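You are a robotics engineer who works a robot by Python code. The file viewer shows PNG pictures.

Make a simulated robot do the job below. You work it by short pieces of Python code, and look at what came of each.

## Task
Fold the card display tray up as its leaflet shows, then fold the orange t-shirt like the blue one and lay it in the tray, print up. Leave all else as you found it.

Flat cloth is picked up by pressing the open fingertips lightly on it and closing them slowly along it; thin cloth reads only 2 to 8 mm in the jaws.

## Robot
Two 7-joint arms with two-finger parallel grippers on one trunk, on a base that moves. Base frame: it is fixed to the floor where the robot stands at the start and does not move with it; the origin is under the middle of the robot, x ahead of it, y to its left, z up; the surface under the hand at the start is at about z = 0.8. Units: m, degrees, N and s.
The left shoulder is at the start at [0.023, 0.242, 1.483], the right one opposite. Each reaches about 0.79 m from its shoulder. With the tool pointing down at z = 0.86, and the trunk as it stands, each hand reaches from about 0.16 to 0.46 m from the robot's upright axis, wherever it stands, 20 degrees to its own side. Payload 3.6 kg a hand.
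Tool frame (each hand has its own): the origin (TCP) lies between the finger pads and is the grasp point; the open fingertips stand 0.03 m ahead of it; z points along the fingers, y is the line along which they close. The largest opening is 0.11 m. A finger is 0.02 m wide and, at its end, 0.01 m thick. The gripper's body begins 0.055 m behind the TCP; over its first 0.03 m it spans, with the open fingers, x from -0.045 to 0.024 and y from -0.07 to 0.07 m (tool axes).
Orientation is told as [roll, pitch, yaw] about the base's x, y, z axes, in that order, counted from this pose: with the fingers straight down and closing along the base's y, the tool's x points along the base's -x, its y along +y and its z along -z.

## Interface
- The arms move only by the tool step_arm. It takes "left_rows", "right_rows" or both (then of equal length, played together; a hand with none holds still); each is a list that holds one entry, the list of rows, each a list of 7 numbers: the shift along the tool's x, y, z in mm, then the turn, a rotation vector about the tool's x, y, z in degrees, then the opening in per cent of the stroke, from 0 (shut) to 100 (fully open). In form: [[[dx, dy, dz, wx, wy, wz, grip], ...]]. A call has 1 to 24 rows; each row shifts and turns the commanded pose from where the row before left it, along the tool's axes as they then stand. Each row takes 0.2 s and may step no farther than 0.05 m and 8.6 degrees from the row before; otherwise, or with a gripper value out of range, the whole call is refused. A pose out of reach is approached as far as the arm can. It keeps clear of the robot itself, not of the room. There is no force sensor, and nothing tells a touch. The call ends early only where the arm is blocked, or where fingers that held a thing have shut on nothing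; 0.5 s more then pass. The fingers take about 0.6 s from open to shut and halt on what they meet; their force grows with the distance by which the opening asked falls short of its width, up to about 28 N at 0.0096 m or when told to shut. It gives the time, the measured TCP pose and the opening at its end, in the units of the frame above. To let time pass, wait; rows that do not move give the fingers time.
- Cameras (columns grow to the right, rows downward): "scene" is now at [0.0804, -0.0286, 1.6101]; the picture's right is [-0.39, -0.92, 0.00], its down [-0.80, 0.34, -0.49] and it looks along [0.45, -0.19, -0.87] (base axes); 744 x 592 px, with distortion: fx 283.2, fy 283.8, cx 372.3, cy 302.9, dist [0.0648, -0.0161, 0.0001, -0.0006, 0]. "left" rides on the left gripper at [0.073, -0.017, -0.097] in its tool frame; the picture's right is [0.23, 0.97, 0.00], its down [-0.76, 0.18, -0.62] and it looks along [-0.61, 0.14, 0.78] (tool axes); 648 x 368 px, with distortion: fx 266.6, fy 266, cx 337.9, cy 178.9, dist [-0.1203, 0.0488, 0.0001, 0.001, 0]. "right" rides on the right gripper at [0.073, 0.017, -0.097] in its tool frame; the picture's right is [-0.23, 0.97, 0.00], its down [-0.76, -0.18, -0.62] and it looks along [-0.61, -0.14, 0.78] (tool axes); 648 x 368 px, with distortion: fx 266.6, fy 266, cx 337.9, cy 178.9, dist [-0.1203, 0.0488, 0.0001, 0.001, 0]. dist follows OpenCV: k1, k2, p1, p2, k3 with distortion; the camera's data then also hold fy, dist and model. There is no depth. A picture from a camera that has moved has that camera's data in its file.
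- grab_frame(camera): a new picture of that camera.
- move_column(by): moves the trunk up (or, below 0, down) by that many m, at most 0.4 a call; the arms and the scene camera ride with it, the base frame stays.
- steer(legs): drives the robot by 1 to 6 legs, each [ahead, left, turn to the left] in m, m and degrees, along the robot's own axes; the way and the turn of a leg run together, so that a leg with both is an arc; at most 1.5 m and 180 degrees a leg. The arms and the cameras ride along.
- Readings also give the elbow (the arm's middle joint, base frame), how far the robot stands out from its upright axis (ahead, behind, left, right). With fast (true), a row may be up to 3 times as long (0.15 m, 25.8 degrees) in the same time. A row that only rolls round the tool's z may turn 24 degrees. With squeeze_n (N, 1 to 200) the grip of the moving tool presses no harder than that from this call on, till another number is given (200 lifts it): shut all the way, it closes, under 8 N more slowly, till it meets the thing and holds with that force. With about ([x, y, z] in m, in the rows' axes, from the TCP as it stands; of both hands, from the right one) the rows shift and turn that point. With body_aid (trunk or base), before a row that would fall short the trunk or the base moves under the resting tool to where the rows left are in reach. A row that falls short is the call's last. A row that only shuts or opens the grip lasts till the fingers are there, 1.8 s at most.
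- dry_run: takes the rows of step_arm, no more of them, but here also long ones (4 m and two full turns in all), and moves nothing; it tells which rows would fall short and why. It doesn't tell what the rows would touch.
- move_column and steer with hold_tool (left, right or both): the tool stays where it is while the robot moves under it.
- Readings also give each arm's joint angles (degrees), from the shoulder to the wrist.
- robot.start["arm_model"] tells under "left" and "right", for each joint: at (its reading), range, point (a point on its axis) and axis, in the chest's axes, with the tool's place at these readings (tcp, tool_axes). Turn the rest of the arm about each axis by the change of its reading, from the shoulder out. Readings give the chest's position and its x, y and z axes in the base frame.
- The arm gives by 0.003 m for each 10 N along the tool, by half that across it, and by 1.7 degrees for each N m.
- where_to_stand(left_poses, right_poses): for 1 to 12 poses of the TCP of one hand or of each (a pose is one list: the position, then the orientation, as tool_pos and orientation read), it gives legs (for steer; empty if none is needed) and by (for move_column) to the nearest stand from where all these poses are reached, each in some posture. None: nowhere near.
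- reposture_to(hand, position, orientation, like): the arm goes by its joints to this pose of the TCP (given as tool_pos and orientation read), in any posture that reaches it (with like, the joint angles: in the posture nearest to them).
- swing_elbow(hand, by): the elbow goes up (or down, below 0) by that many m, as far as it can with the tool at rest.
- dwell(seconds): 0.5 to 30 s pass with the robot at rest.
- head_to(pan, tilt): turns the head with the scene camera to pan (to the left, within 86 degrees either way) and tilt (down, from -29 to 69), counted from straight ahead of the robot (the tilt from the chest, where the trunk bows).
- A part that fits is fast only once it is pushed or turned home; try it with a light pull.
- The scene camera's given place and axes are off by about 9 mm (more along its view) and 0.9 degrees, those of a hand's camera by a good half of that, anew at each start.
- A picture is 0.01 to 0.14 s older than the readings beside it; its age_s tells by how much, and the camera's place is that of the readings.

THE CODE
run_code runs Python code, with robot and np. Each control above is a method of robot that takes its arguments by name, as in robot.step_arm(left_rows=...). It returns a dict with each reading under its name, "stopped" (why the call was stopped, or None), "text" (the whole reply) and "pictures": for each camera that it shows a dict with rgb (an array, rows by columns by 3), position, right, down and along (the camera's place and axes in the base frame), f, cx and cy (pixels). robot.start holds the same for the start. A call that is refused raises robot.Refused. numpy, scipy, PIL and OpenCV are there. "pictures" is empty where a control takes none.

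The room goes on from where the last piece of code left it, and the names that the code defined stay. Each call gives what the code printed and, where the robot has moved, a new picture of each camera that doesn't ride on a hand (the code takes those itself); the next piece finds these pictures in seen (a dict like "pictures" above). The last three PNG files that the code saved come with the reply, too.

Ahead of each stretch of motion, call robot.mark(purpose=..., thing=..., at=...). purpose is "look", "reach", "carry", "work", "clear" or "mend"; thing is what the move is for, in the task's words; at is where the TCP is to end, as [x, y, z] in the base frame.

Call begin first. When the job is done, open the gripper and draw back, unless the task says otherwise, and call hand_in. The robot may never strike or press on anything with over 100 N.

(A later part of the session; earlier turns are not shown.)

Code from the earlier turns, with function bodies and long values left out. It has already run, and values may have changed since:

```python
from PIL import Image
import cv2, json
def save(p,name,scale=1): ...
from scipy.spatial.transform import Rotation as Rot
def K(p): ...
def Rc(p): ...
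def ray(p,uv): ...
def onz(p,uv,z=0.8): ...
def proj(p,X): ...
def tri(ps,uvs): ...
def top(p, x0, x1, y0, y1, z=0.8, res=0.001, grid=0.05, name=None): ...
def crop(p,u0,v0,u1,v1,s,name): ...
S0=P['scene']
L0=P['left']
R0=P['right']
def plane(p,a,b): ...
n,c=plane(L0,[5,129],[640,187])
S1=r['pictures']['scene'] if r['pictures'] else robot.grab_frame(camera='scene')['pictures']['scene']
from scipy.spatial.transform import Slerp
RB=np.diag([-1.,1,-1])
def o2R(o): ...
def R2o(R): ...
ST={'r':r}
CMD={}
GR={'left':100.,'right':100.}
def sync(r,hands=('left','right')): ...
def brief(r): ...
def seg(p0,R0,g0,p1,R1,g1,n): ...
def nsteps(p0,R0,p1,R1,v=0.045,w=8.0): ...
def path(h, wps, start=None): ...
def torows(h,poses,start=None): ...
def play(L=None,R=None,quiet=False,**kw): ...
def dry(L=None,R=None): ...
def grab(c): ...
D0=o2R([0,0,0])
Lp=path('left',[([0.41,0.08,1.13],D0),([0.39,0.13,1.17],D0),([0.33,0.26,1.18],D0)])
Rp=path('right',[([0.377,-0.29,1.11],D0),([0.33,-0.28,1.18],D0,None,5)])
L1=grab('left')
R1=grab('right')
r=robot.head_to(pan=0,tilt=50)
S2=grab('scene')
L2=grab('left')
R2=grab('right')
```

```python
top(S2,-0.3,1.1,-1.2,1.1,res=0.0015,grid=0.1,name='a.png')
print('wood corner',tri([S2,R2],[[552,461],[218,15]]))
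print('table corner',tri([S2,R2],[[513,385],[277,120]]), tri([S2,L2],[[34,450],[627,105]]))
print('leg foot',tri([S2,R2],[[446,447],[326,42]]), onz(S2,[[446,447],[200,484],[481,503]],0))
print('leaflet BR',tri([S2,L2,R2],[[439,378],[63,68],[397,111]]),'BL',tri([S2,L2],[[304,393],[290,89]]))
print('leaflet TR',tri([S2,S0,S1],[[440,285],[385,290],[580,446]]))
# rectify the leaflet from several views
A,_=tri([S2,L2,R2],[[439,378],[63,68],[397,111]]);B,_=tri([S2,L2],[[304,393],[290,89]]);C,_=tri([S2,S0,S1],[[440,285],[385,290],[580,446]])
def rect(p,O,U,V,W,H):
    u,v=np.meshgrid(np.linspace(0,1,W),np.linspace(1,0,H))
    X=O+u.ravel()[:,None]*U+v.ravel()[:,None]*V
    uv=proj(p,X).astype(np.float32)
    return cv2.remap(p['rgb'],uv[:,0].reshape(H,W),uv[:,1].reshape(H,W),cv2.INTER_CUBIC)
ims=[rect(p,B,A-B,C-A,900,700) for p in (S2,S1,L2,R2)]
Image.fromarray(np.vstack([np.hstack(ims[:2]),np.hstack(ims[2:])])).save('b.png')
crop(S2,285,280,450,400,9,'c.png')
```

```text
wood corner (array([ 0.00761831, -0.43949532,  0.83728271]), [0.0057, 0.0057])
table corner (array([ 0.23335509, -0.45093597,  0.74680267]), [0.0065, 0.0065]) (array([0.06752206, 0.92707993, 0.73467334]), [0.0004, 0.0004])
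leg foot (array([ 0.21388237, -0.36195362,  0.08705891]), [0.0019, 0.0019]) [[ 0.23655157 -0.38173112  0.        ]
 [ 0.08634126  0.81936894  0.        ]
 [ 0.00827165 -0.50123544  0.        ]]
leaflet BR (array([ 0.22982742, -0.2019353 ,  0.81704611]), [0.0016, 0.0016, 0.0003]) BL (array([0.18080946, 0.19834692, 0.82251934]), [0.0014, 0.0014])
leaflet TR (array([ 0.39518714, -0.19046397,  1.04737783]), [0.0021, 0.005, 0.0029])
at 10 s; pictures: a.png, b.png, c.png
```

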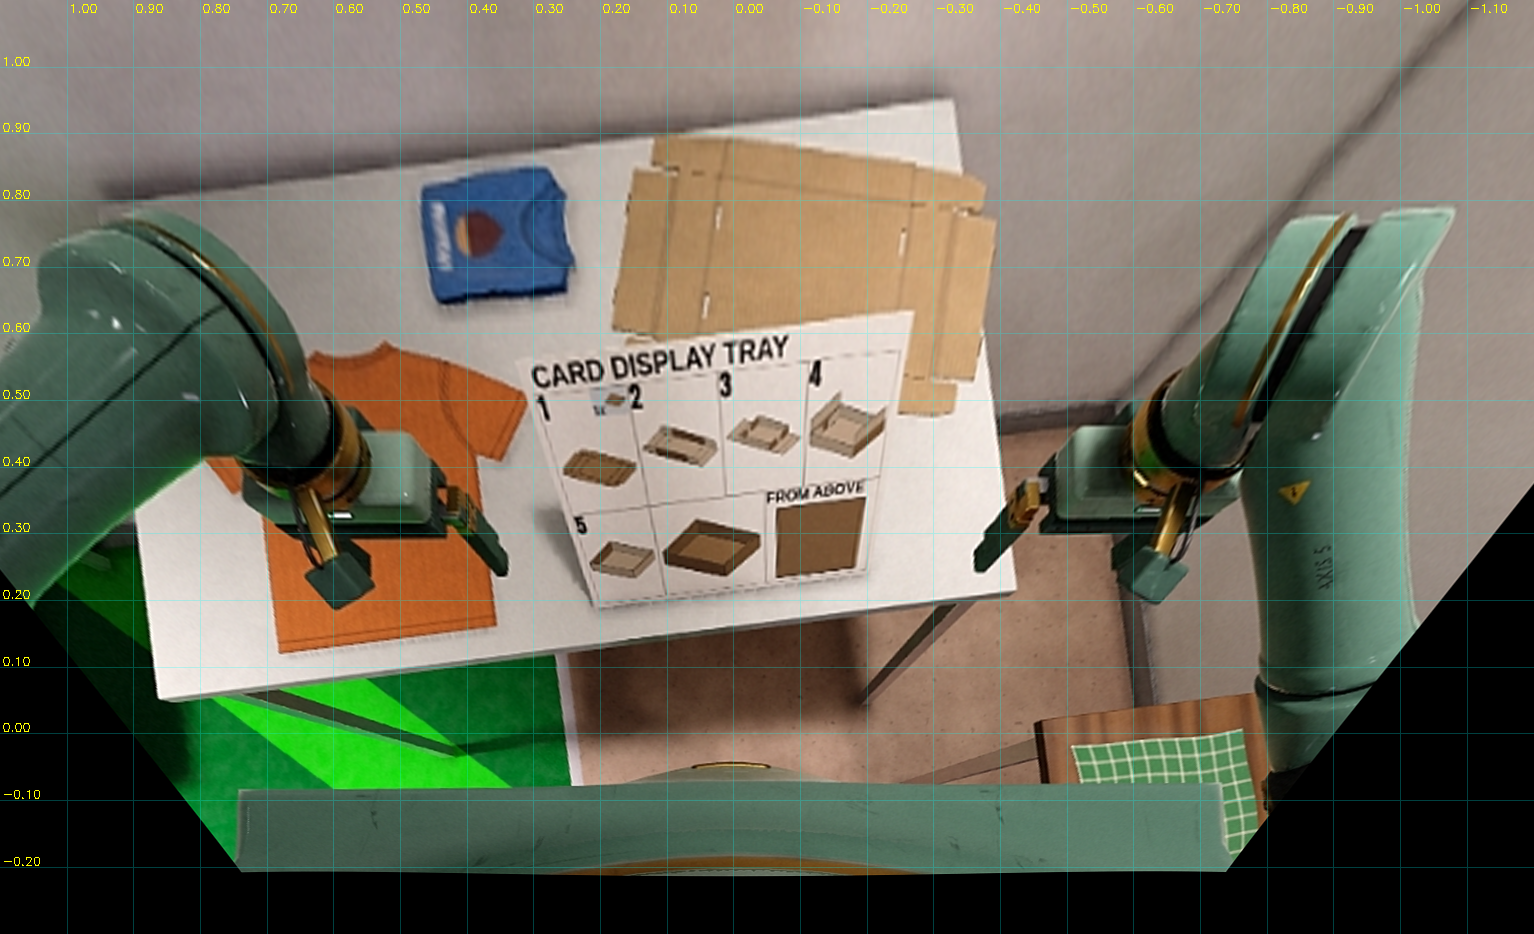

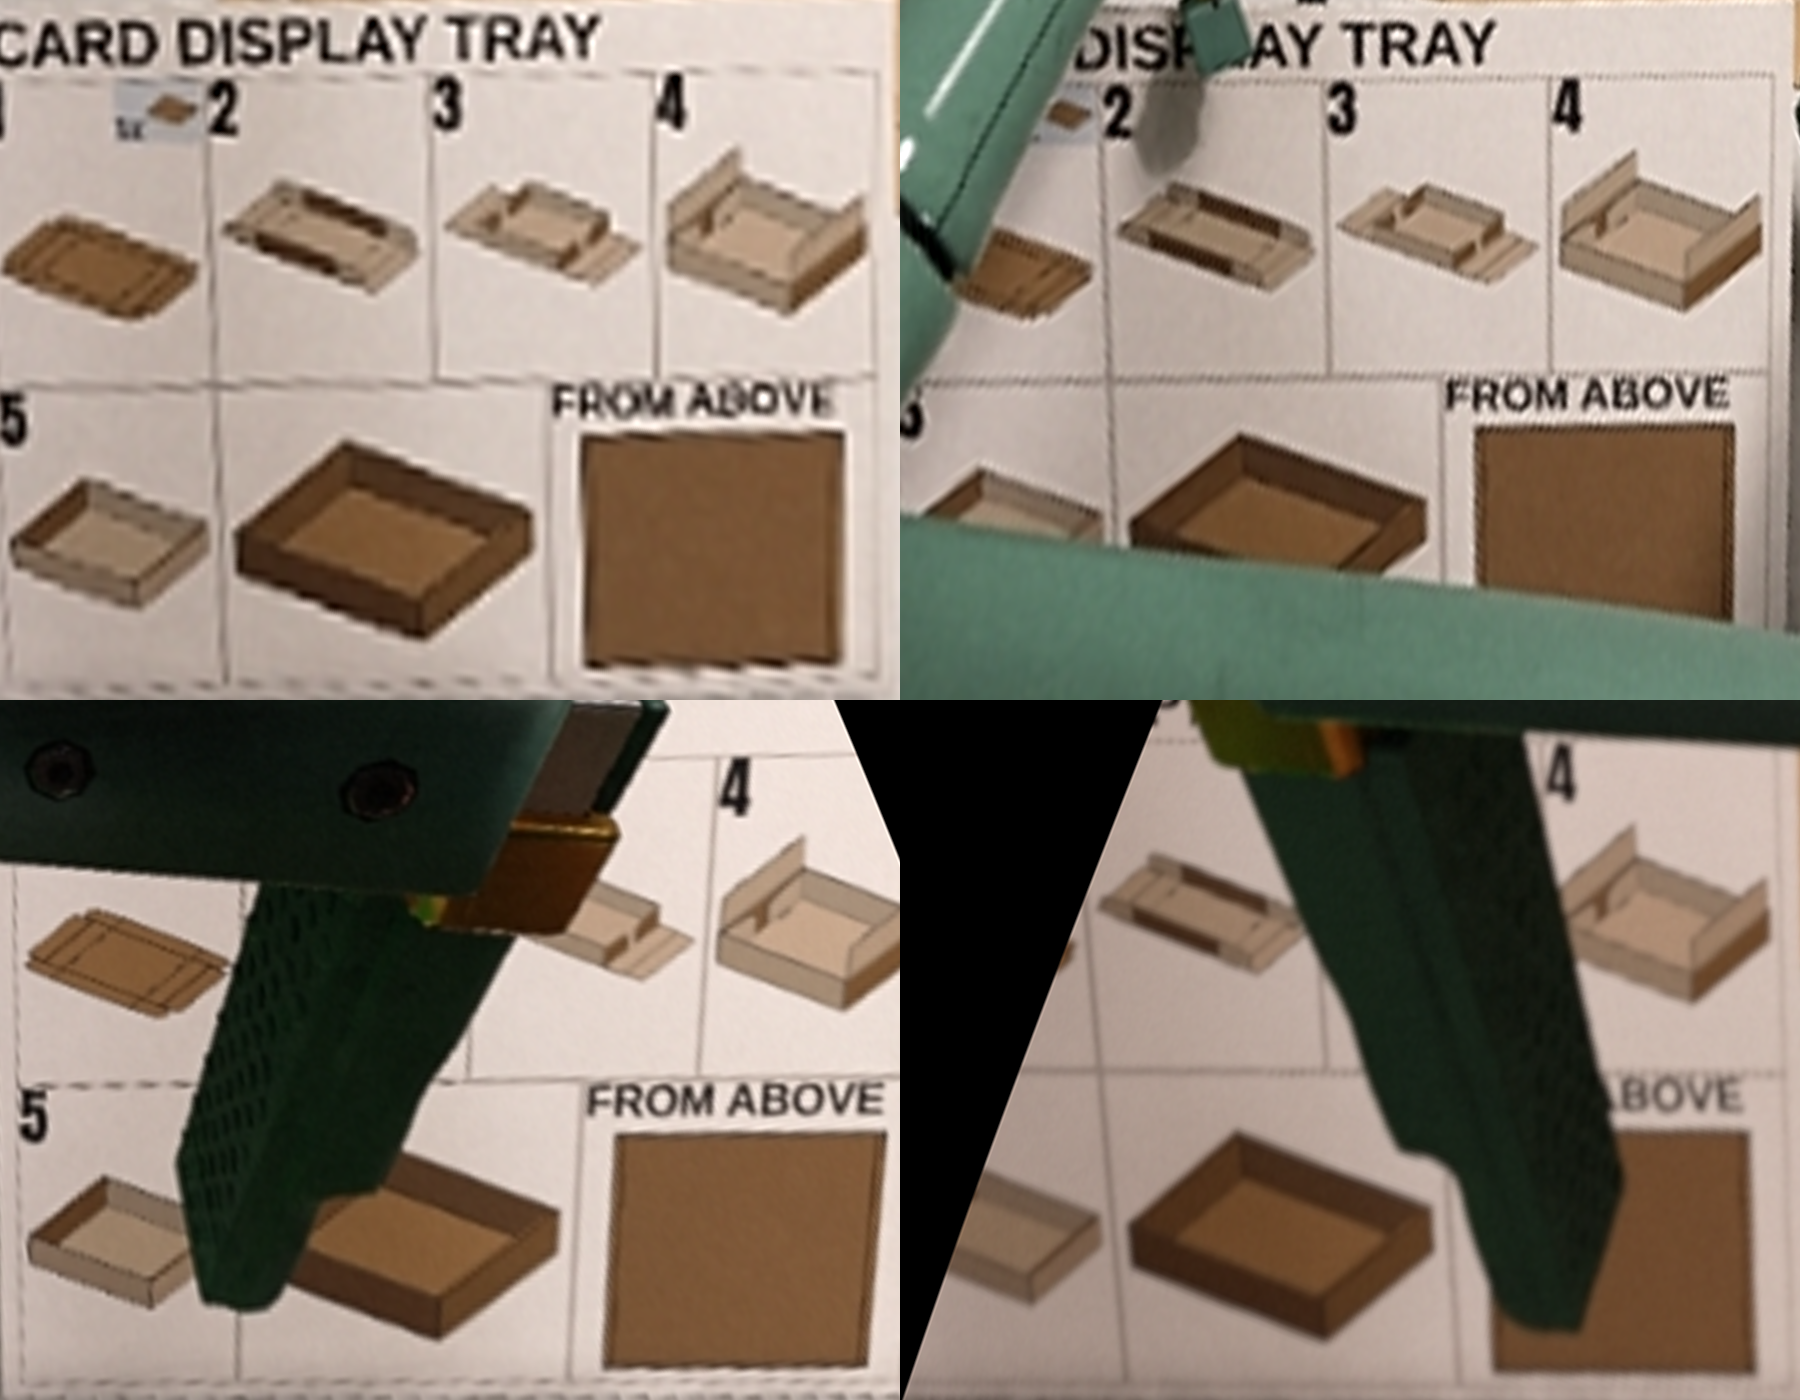

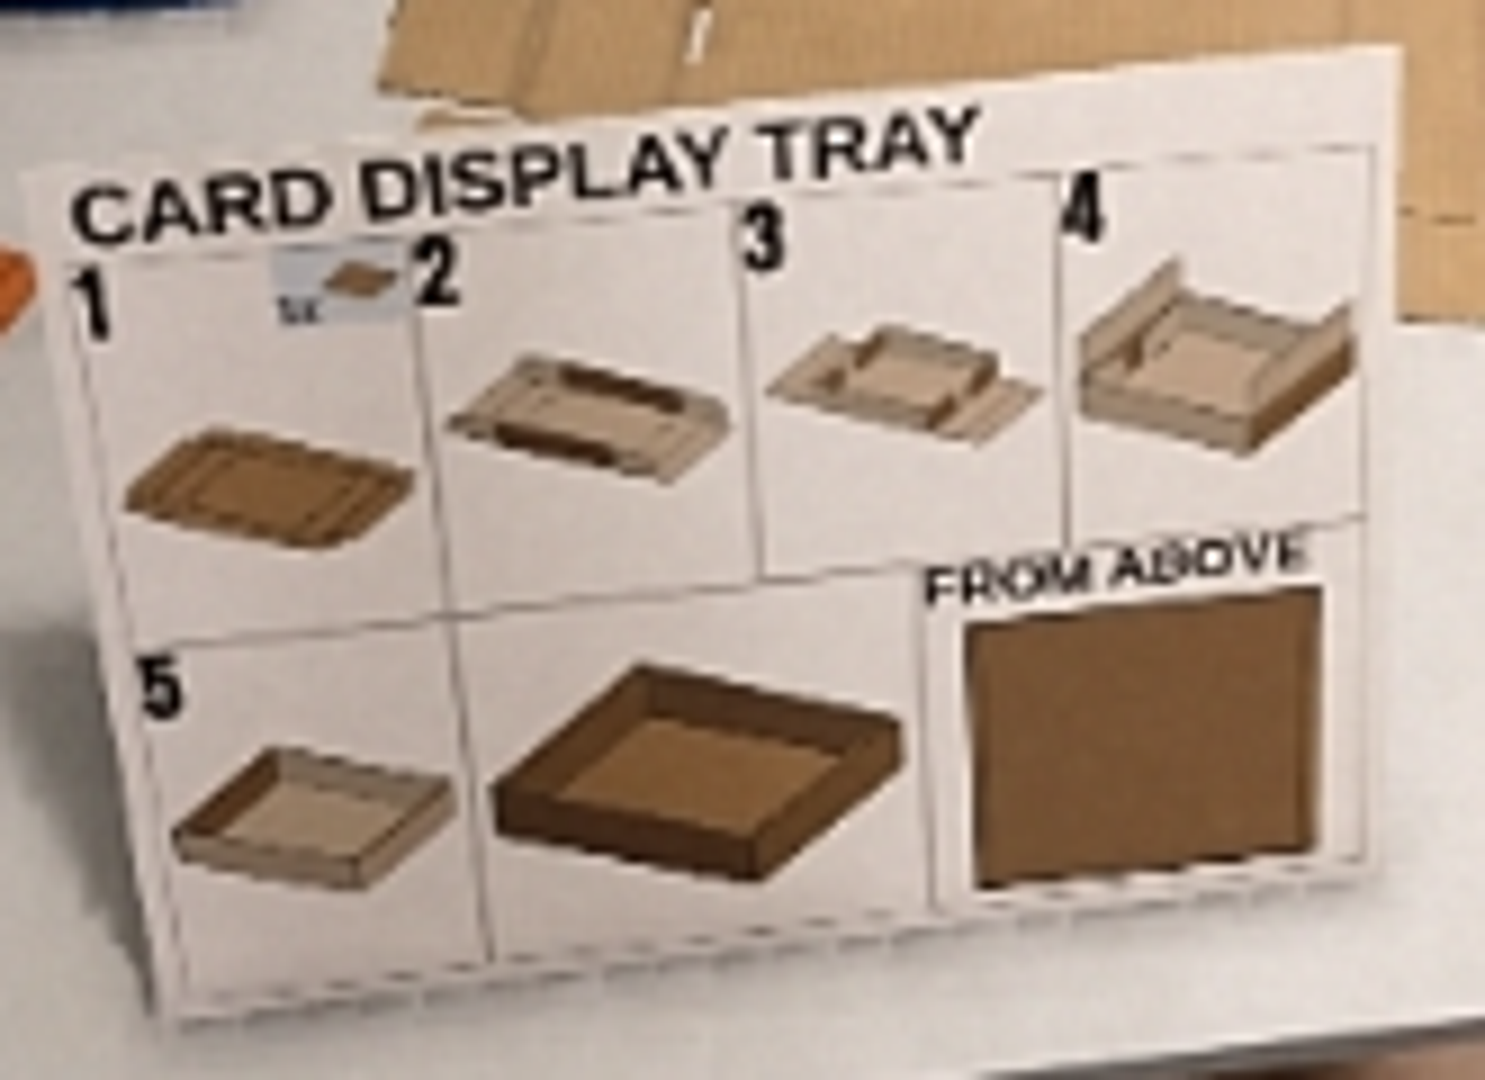

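```python
def wts(L=None,R=None):
    kw={}
    if L: kw['left_poses']=[list(map(float,x)) for x in L]
    if R: kw['right_poses']=[list(map(float,x)) for x in R]
    try:
        r=robot.where_to_stand(**kw); print(L,R,'->',r['text'])
    except robot.Refused as e: print('refused',e)
for x in (0.5,0.6,0.7,0.8):
    wts(R=[[x,-0.15,0.84,0,0,0]])
    wts(R=[[x,-0.15,0.84,0,-40,0]])
wts(L=[[0.65,0.05,0.84,0,0,0]],R=[[0.65,-0.25,0.84,0,0,0]])
wts(L=[[0.55,0.05,0.84,0,0,0]],R=[[0.55,-0.25,0.84,0,0,0]])
print(ST['r']['text'])
save(L1,'a.png',2); save(R1,'b.png',2); save(R0,'c.png',2)
```

```text
None [[0.5, -0.15, 0.84, 0, 0, 0]] -> legs: [[0.225, 0.075, 0.0]]
by: -0.3
None [[0.5, -0.15, 0.84, 0, -40, 0]] -> legs: []
by: -0.5
None [[0.6, -0.15, 0.84, 0, 0, 0]] -> legs: [[0.225, 0.0, 0.0], [0.0, 0.0, 15.0]]
by: -0.4
None [[0.6, -0.15, 0.84, 0, -40, 0]] -> legs: [[0.15, 0.075, 0.0]]
by: -0.4
None [[0.7, -0.15, 0.84, 0, 0, 0]] -> legs: [[0.3, 0.0, 0.0], [0.0, 0.0, 30.0]]
by: -0.3
None [[0.7, -0.15, 0.84, 0, -40, 0]] -> legs: [[0.15, -0.075, 0.0], [0.0, 0.0, 15.0]]
by: -0.5
None [[0.8, -0.15, 0.84, 0, 0, 0]] -> legs: [[0.3, -0.075, 0.0], [0.0, 0.0, 60.0]]
by: -0.3
None [[0.8, -0.15, 0.84, 0, -40, 0]] -> legs: [[0.3, 0.0, 0.0], [0.0, 0.0, 30.0]]
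by: -0.3
[[0.65, 0.05, 0.84, 0, 0, 0]] [[0.65, -0.25, 0.84, 0, 0, 0]] -> legs: [[0.825, -0.525, 0.0], [0.0, 0.0, 60.0]]
by: -0.3
[[0.55, 0.05, 0.84, 0, 0, 0]] [[0.55, -0.25, 0.84, 0, 0, 0]] -> legs: [[0.225, -0.075, 0.0]]
by: -0.4
clock: 8.1
left_tool_pos: [0.0782, 0.2599, 1.18]
left_orientation: [-0.1, 0.0, 0.1]
left_width: 0.11
left_joint angles: [40.6, 57.4, -54.7, 125.6, 105.0, -119.0, 99.0]
left_elbow: [-0.0951, 0.4922, 1.35]
right_tool_pos: [0.0779, -0.279, 1.1802]
right_orientation: [-0.1, -0.1, 0.1]
right_width: 0.11
right_joint angles: [15.8, 39.6, -19.1, 125.4, 155.2, 163.4, 146.7]
right_elbow: [-0.1381, -0.4329, 1.2519]
trunk travel left (down, up): [-0.596, 0.167]
robot x, y, heading: [-0.2515, -0.0008, 0.3]
stands out: [0.39, 0.27, 0.56, 0.51]
chest position: [-0.2483, 0.0002, 1.4826]
chest axes: [[1.0, 0.0, -0.0085], [0.0, 1.0, 0.0], [0.0085, 0.0, 1.0]]
head pan, tilt: [34.9, 52.0]
at 10 s; pictures: scene, a.png, b.png, c.png
```

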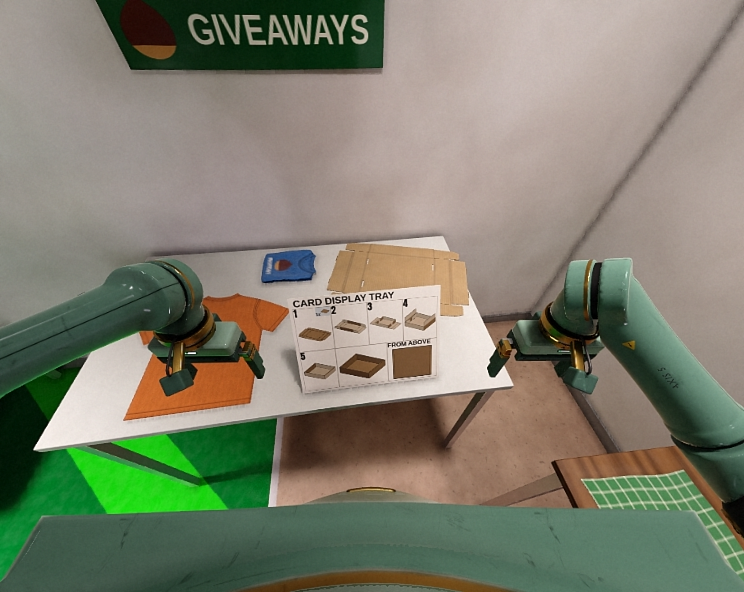

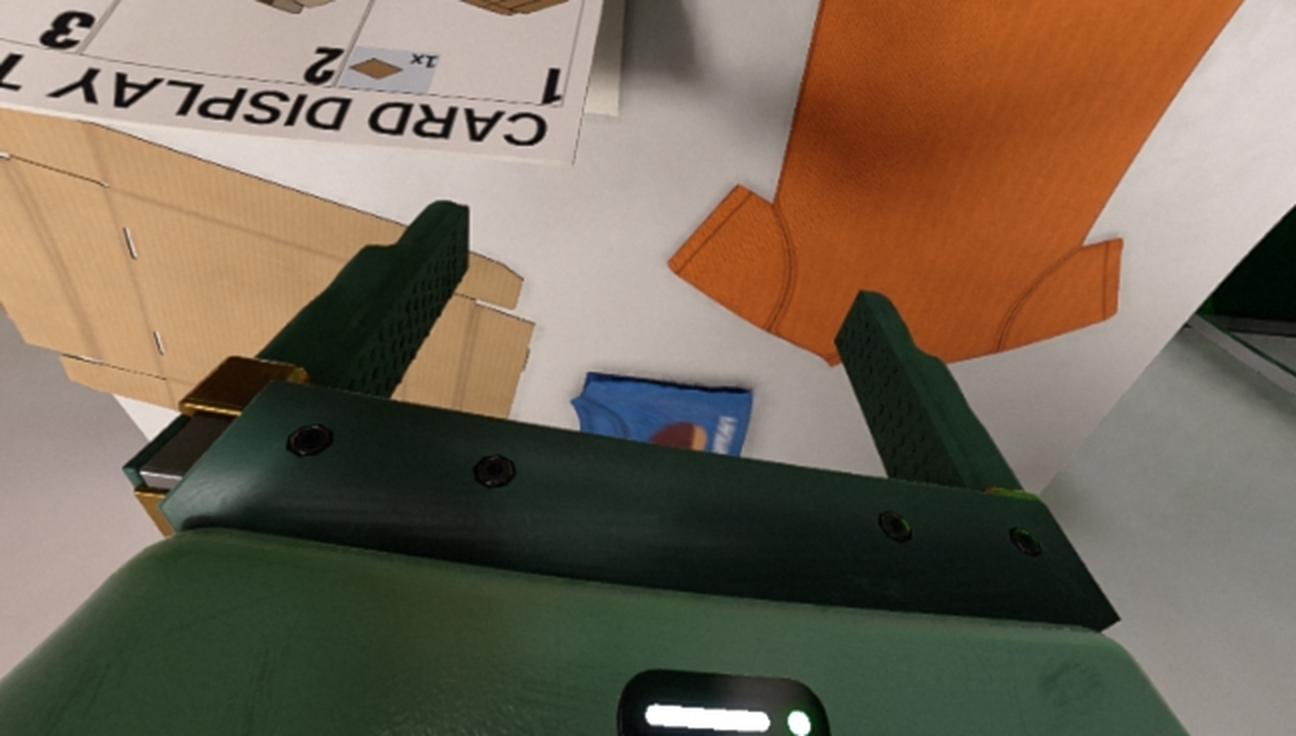

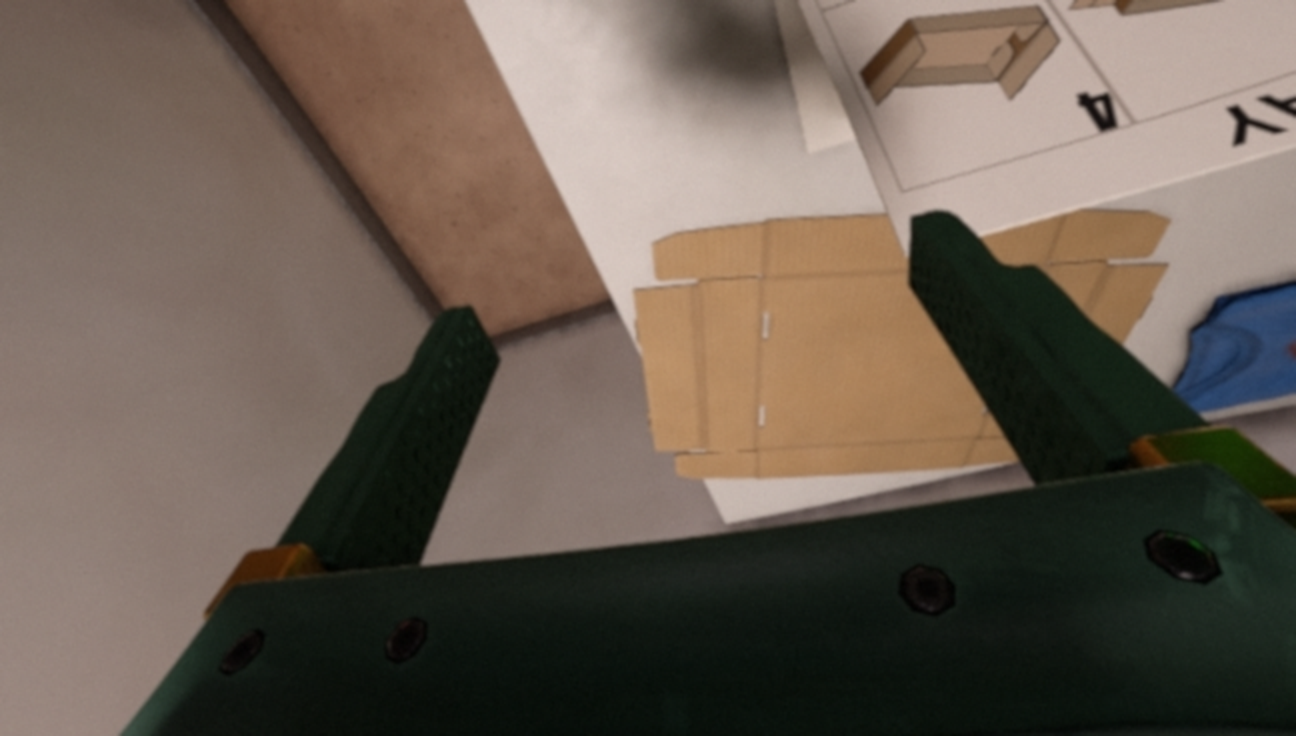

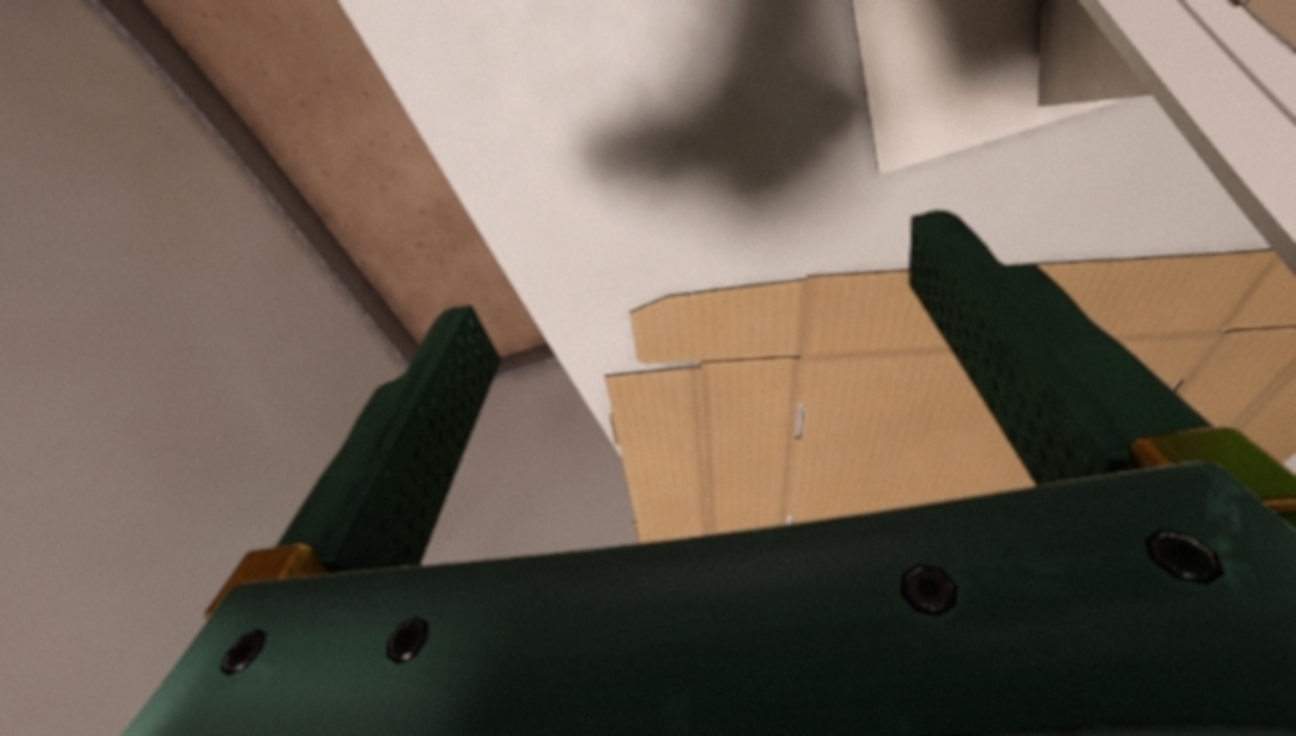

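```python
robot.mark(purpose='look',thing='a free spot for the leaflet',at=[0.078,-0.279,1.18])
r=robot.head_to(pan=-84,tilt=40); ST['r']=r
S3=grab('scene')
save(S3,'a.png',2)
top(S3,-1.3,0.6,-1.3,-0.2,res=0.0015,grid=0.1,name='b.png')
```

```text
at 12 s; pictures: scene, a.png, b.png
```

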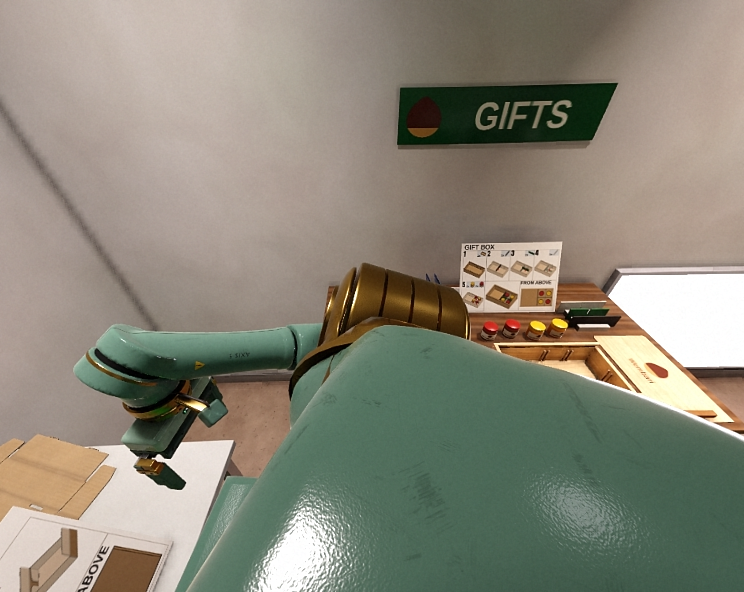

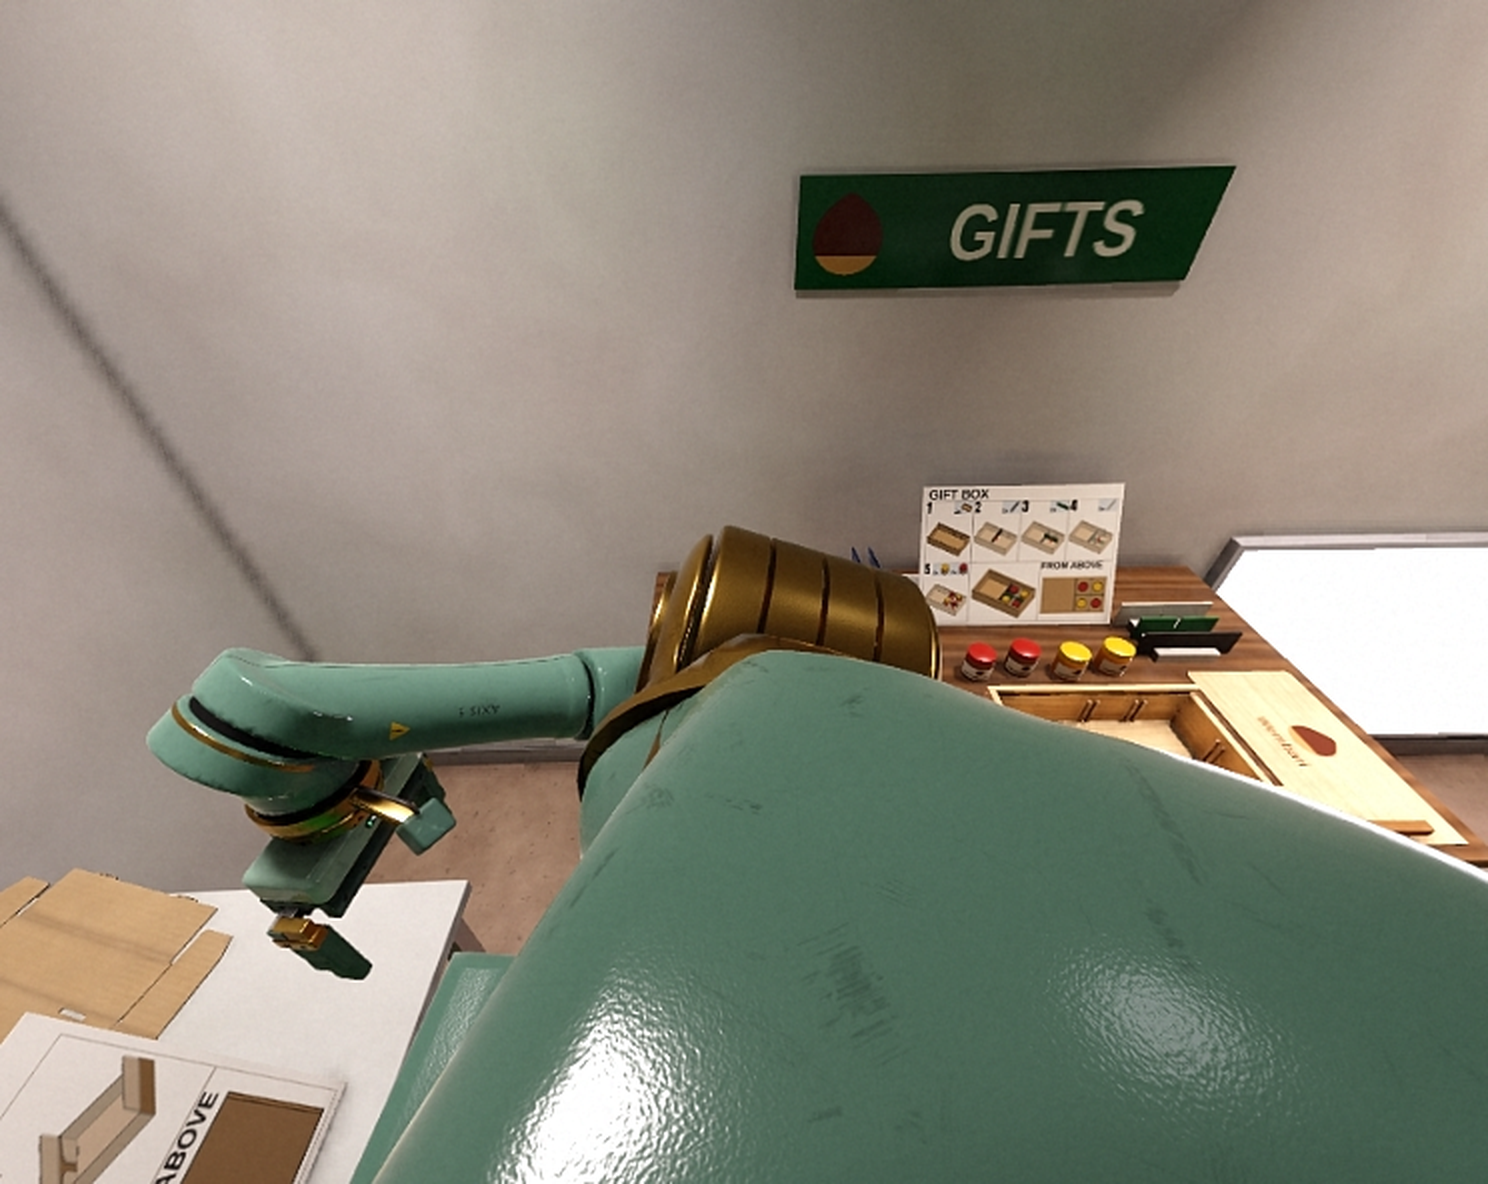

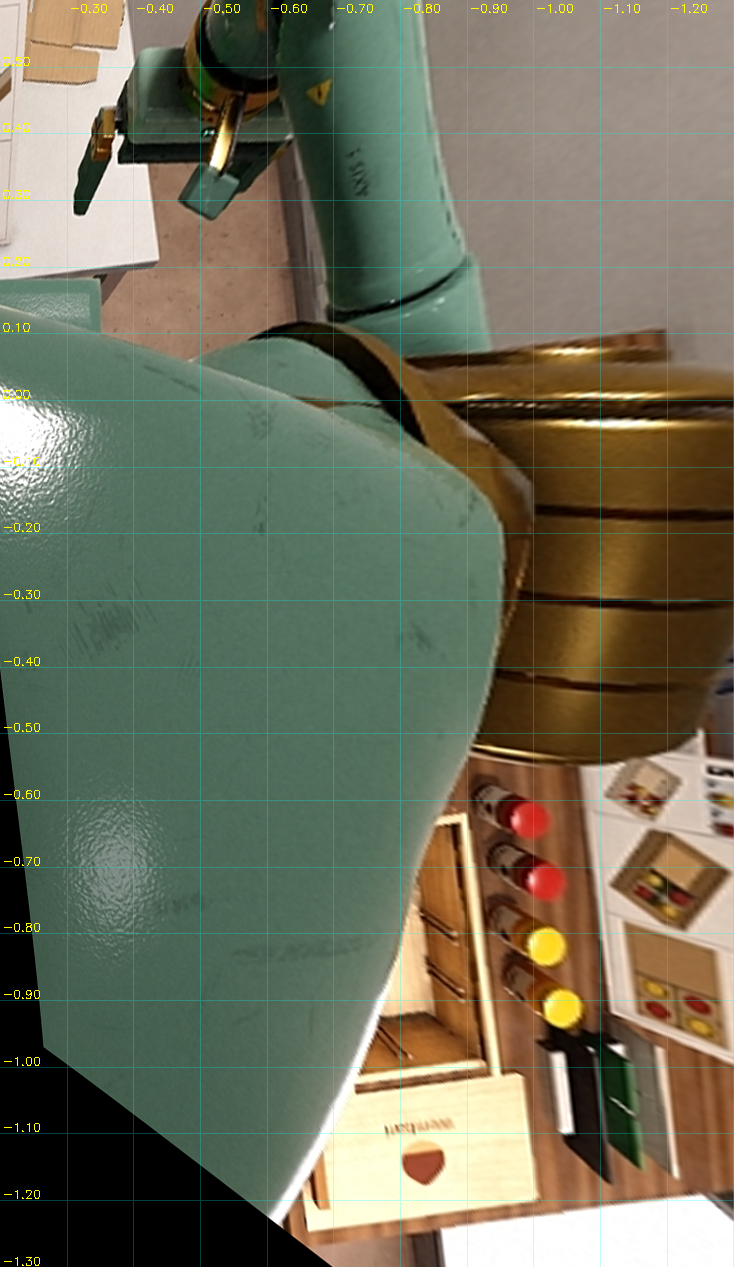

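```python
AM=robot.start['arm_model']
def fk(h,q,full=False):
    m=AM[h]; R=np.eye(3); t=np.zeros(3); pts=[]; axs=[]
    for i in range(7):
        a=np.array(m['axis'][i]); a=a/np.linalg.norm(a); p=np.array(m['point'][i])
        pts.append(R@p+t); axs.append(R@a)
        Ri=Rot.from_rotvec(a*np.radians(q[i]-m['at'][i])).as_matrix()
        t=R@(p-Ri@p)+t; R=R@Ri
    tp=R@np.array(m['tcp'])+t; TR=R@np.array(m['tool_axes']).T
    return (tp,TR,np.array(pts),np.array(axs)) if full else (tp,TR)
def chest(r=None):
    r=r or ST['r']; return np.array(r['chest position']),np.array(r['chest axes']).T
for h in ('left','right'):
    c,CR=chest(); p,R=fk(h,ST['r'][h+'_joint angles']); print(c+CR@p,R2o(CR@R),ST['r'][h+'_tool_pos'])
def ik(h,p,R,q0,ch,it=60,pull=0.0):
    c,CR=ch; pt=CR.T@(p-c); Rt=CR.T@R; q=np.array(q0,float); rg=np.array(AM[h]['range']); mid=rg.mean(1); half=(rg[:,1]-rg[:,0])/2
    for k in range(it):
        tp,TR,pts,axs=fk(h,q,True)
        e=np.r_[pt-tp,0.2*Rot.from_matrix(Rt@TR.T).as_rotvec()]
        J=np.vstack([np.cross(axs,tp-pts).T,0.2*axs.T])
        x=(q-mid)/half; w=1/(1+ 8*np.abs(x)**10)
        Jw=J*w; Ji=(Jw.T@np.linalg.inv(Jw@J.T+1e-5*np.eye(6)))
        dq=Ji@e
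        if k<it//2: dq+=(np.eye(7)-Ji@J)@(-0.02*x**9)
        s=np.abs(dq).max()
        if s>0.2: dq*=0.2/s
        q=np.clip(q+np.degrees(dq),rg[:,0],rg[:,1])
        if k>5 and np.linalg.norm(e)<2e-4: break
    tp,TR,pts,axs=fk(h,q,True)
    err=np.linalg.norm(np.r_[pt-tp,0.2*Rot.from_matrix(Rt@TR.T).as_rotvec()])
    return q,err,(pts@CR.T+c)
TH=7.1; RT=Rot.from_euler('z',TH,degrees=True).as_matrix(); T0=np.array([0.215,-0.425,0])
def W(u,v,z): return T0+RT@np.array([u,v,z],float)
def T(p): return (np.array(p)-T0)@RT
def O(r=0,p=0,y=0): return RT@o2R([r,p,y])
def rz(a): return Rot.from_euler('z',a,degrees=True).as_matrix()
def ry(a): return Rot.from_euler('y',a,degrees=True).as_matrix()
def rx(a): return Rot.from_euler('x',a,degrees=True).as_matrix()
def standch(u,v,z,hd=0): return W(u+0.003,v,z),RT@rz(hd)
def sim(h,poses,ch=None,q=None,every=3,show=True):
    ch=ch or chest(); q=np.array(ST['r'][h+'_joint angles'] if q is None else q); worst=0
    for i,(p,R,g) in enumerate(poses):
        q,e,pts=ik(h,p,R,q,ch); worst=max(worst,e)
        if show and (i%every==0 or i==len(poses)-1 or e>0.002): print(i,np.round(T(p),3),'q',np.round(q).astype(int),'err %.4f'%e,'elb',np.round(T(pts[3]),2),'wr',np.round(T(pts[5]),2))
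    return q,worst
TL,e=tri([L1,S2],[[286.5,81.5],[287.5,298.5]]); print('TL',T(TL),e)
print('BR',T(A),'BL',T(B),'TR',T(C))
print('base plate',T(onz(R0,[[440,86]],0.803)),T(onz(R1,[[404,76]],0.803)),T(onz(L1,[[309,57]],0.803)))
print('robot',T([-0.2515,0,0]))
ims=[top(p,0.42,0.95,-0.45,0.25,res=0.0008,z=0.802) for p in (R1,L1,S0,S1)]
Image.fromarray(np.vstack([np.hstack(ims[:2]),np.hstack(ims[2:])])).save('a.png')
```

```text
[0.07720938 0.25977304 1.18086403] [-0.06543823 -0.14702325  0.06812189] [0.0775, 0.2597, 1.1801]
[ 0.07671736 -0.27867834  1.18119961] [-0.01738503 -0.16468834  0.06363348] [0.0773, -0.2789, 1.1806]
TL [0.19694971 0.62545592 1.0645018 ] [0.0021, 0.0021]
BR [0.04228485 0.21952153 0.81704611] BL [0.04311824 0.62279306 0.82251934] TR [0.20779445 0.2104662  1.04737783]
base plate [[0.23707836 0.2188885  0.803     ]] [[0.23749554 0.21615122 0.803     ]] [[0.24221646 0.6203079  0.803     ]]
robot [-0.41039222  0.47940116  0.        ]
at 12 s; pictures: a.png
```

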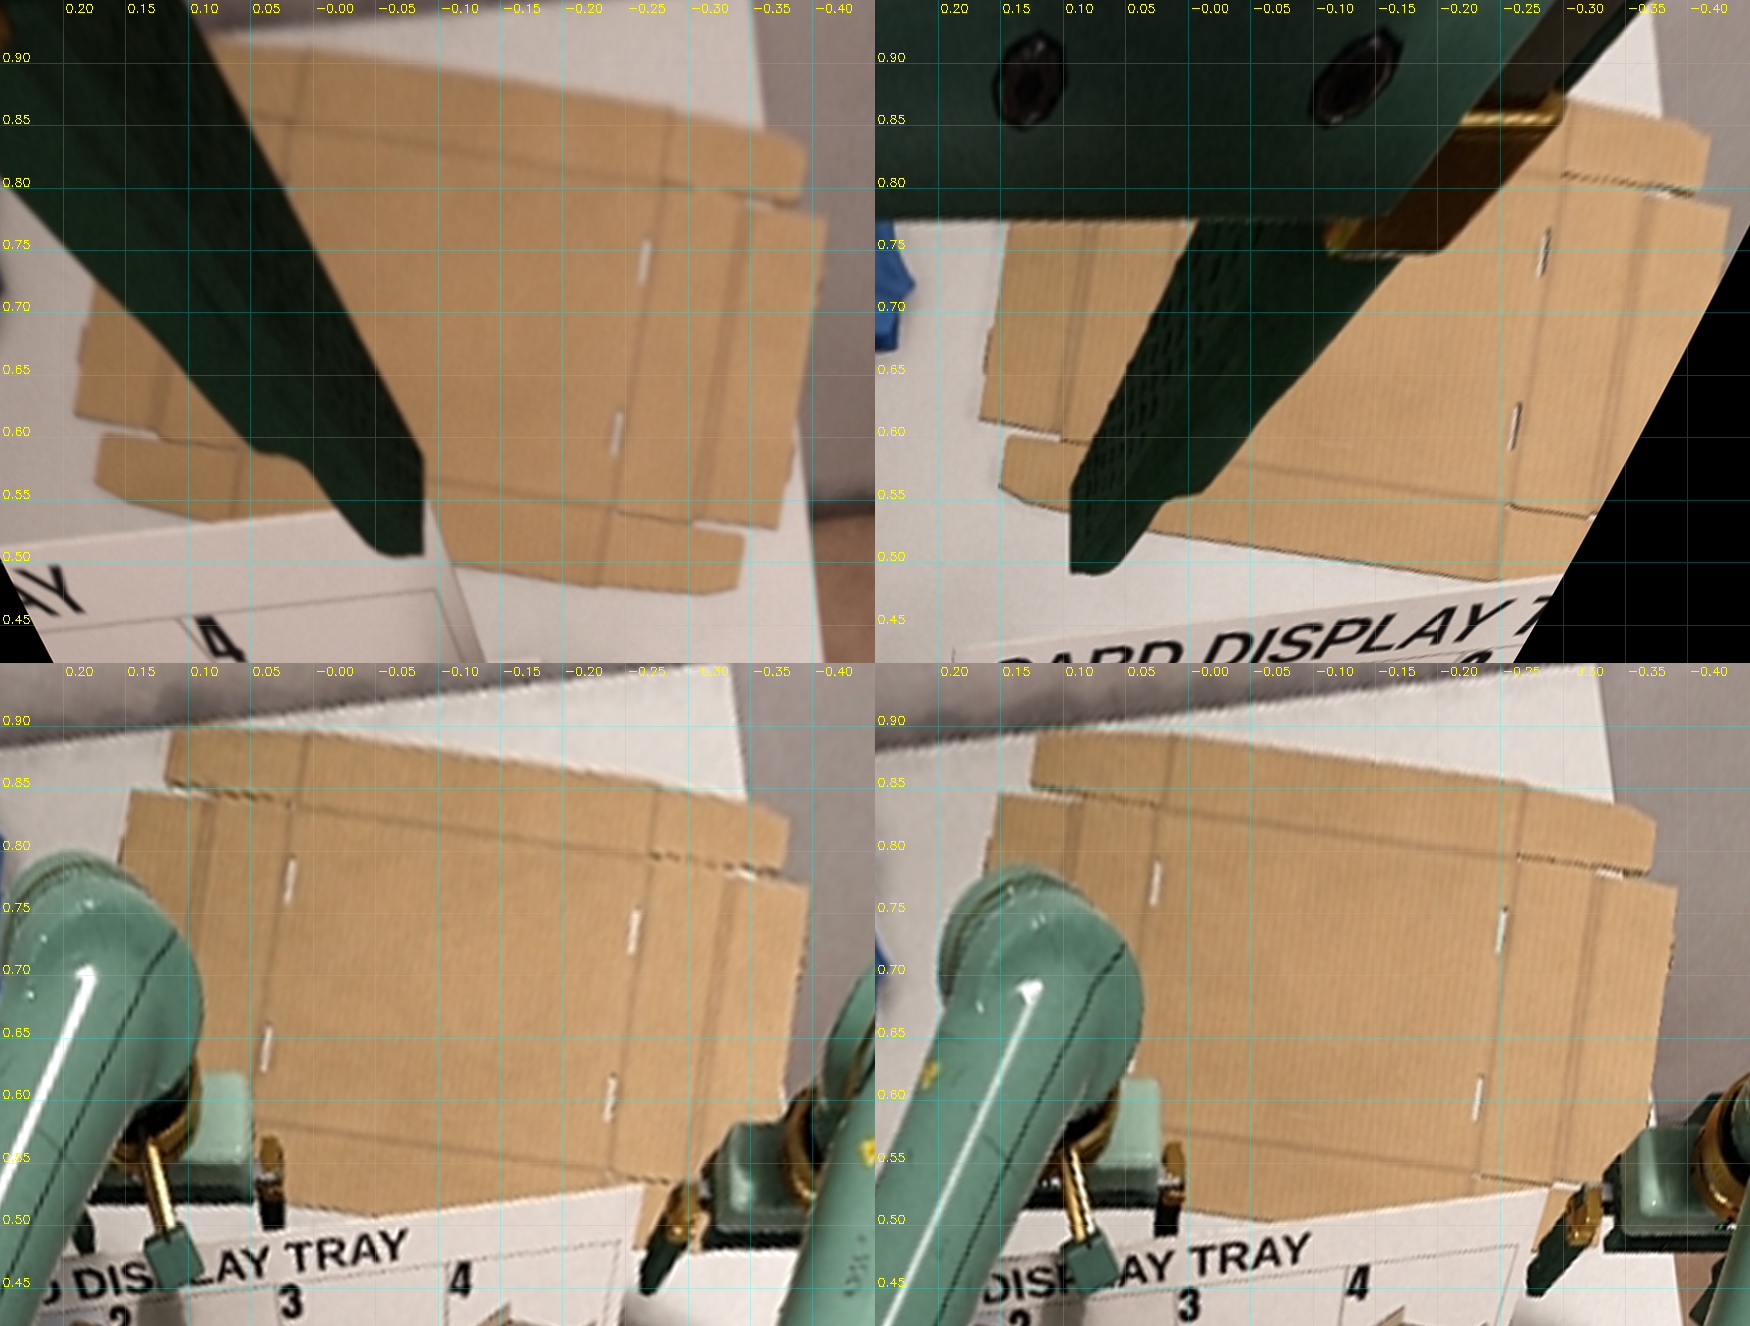

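```python
f=T(onz(R0,[[520,52]],0.804))[0]; print('strut foot',f, T(onz(R0,[[560,49]],0.804)))
def onv(p,uv,v):
    d=ray(p,uv)[0]@RT; o=T(p['position']); return o+d*(v-o[1])/d[1]
for uv in [[520,30],[520.5,10],[521,0]]: print(onv(R0,uv,f[1]))
print('board side edge', [np.round(onv(R0,uv,0.215),3) for uv in [[540,0],[578,48],[647,136],[552,0],[647,115]]])
print('R1 side', [np.round(onv(R1,uv,0.215),3) for uv in [[398,0],[443,107],[453,128],[405,0],[456,122]]])
a=34.5; zt=np.array([-np.sin(np.radians(a)),0,-np.cos(np.radians(a))]); nn=np.array([-np.cos(np.radians(a)),0,np.sin(np.radians(a))])
def RZY(z,y):
    z=np.array(z,float);z/=np.linalg.norm(z);y=np.array(y,float);y=y-z*(y@z);y/=np.linalg.norm(y);return RT@np.c_[np.cross(y,z),y,z]
for ysg in (1,-1):
    RL=RZY(zt,ysg*nn); print(R2o(RL))
    ch=standch(-0.15,0.42,1.38)
    topm=np.array([0.203,0.42,1.055])
    st=(W(0.17,0.68,1.18),O(),100)
    ps=path('left',[(W(*(topm-0.07*zt)),RL),(W(*(topm+0.02*zt)),RL),(W(*(topm+0.02*zt+[0,0,0.04])),RL),(W(*(topm+0.02*zt+[0,0.58,0.04])),RL),(W(*(topm+0.02*zt+[0,0.58,0.0])),RL)],st)
    sim('left',ps,ch)
crop(R0,420,0,648,150,6,'a.png')
```

```text
strut foot [0.22753824 0.30485762 0.804     ] [[0.23838878 0.34517208 0.804     ]]
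[0.20590033 0.30485762 0.8025113 ]
[0.18770338 0.30485762 0.80190789]
[0.17915004 0.30485762 0.80191542]
board side edge [array([0.138, 0.215, 0.978]), array([0.151, 0.215, 1.   ]), array([0.169, 0.215, 1.029]), array([0.138, 0.215, 0.984]), array([0.163, 0.215, 1.027])]
R1 side [array([0.104, 0.215, 0.916]), array([0.188, 0.215, 1.045]), array([0.198, 0.215, 1.07 ]), array([0.101, 0.215, 0.959]), array([0.186, 0.215, 1.08 ])]
[34.5  0.  97.1]
0 [0.176 0.658 1.174] q [  66   56  -66  129  131 -131  124] err 0.0000 elb [0.06 0.91 1.31] wr [0.18 0.65 1.36]
3 [0.194 0.593 1.158] q [  81   40  -86  115  135 -125  148] err 0.0000 elb [0.13 0.84 1.34] wr [0.23 0.57 1.34]
6 [0.212 0.528 1.141] q [  92   24 -104   98  142 -110  158] err 0.0000 elb [0.17 0.76 1.38] wr [0.28 0.51 1.32]
9 [0.231 0.463 1.124] q [  95    8 -116   77  158 -102  165] err 0.0000 elb [0.18 0.68 1.4 ] wr [0.32 0.45 1.29]
11 [0.243 0.42  1.113] q [  91   -1 -117   61  164 -106  172] err 0.0205 elb [0.18 0.63 1.37] wr [0.35 0.42 1.27]
12 [0.217 0.42  1.076] q [  90    0 -121   66  163  -96  172] err 0.0001 elb [0.18 0.64 1.36] wr [0.32 0.42 1.23]
15 [0.192 0.465 1.079] q [  95    8 -126   82  161  -87  169] err 0.0000 elb [0.19 0.68 1.39] wr [0.3  0.46 1.24]
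18 [0.192 0.598 1.079] q [  98   28 -130   93  154  -89  163] err 0.0000 elb [0.16 0.79 1.4 ] wr [0.3  0.6  1.24]
21 [0.192 0.732 1.079] q [  98   47 -129   93  148 -101  156] err 0.0000 elb [0.1  0.87 1.39] wr [0.3  0.73 1.24]
24 [0.192 0.866 1.079] q [  94   60 -124   81  145 -114  144] err 0.0000 elb [0.05 0.92 1.38] wr [0.3  0.87 1.24]
27 [0.192 1.    1.079] q [  85   61 -117   53  143 -122  121] err 0.0000 elb [0.05 0.92 1.35] wr [0.3  1.   1.24]
28 [0.192 1.    1.039] q [  77   57 -114   46  141 -116  116] err 0.0000 elb [0.06 0.91 1.33] wr [0.3 1.  1.2]
[-34.5   0.  -82.9]
0 [0.176 0.658 1.174] q [  61   57  -60  129  130 -128  106] err 0.0000 elb [0.04 0.91 1.3 ] wr [0.18 0.67 1.36]
3 [0.194 0.593 1.158] q [  62   44  -63  117  134 -129   87] err 0.0000 elb [0.09 0.86 1.28] wr [0.23 0.61 1.34]
6 [0.212 0.528 1.141] q [  64   30  -67  101  139 -131   66] err 0.0000 elb [0.13 0.8  1.26] wr [0.28 0.55 1.32]
9 [0.231 0.463 1.124] q [  67   15  -73   80  145 -134   42] err 0.0000 elb [0.16 0.71 1.27] wr [0.32 0.48 1.29]
12 [0.217 0.42  1.076] q [  64    4  -76   67  143 -135   24] err 0.0000 elb [0.16 0.66 1.25] wr [0.32 0.42 1.23]
15 [0.192 0.465 1.079] q [  63   15  -78   82  144 -132   27] err 0.0000 elb [0.15 0.71 1.25] wr [0.3  0.46 1.24]
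18 [0.192 0.598 1.079] q [  64   36  -80   93  146 -132   17] err 0.0000 elb [0.12 0.82 1.27] wr [0.3  0.6  1.24]
21 [0.192 0.732 1.079] q [  66   53  -82   93  147 -134    1] err 0.0000 elb [0.07 0.89 1.3 ] wr [0.3  0.73 1.24]
24 [0.192 0.866 1.079] q [  67   63  -83   81  144 -137  -20] err 0.0000 elb [0.03 0.93 1.32] wr [0.3  0.87 1.24]
27 [0.192 1.    1.079] q [  66   62  -81   53  135 -138  -47] err 0.0000 elb [0.03 0.92 1.32] wr [0.3  1.   1.24]
28 [0.192 1.    1.039] q [  60   58  -77   46  128 -132  -55] err 0.0000 elb [0.04 0.91 1.29] wr [0.3 1.  1.2]
at 12 s; pictures: a.png
```

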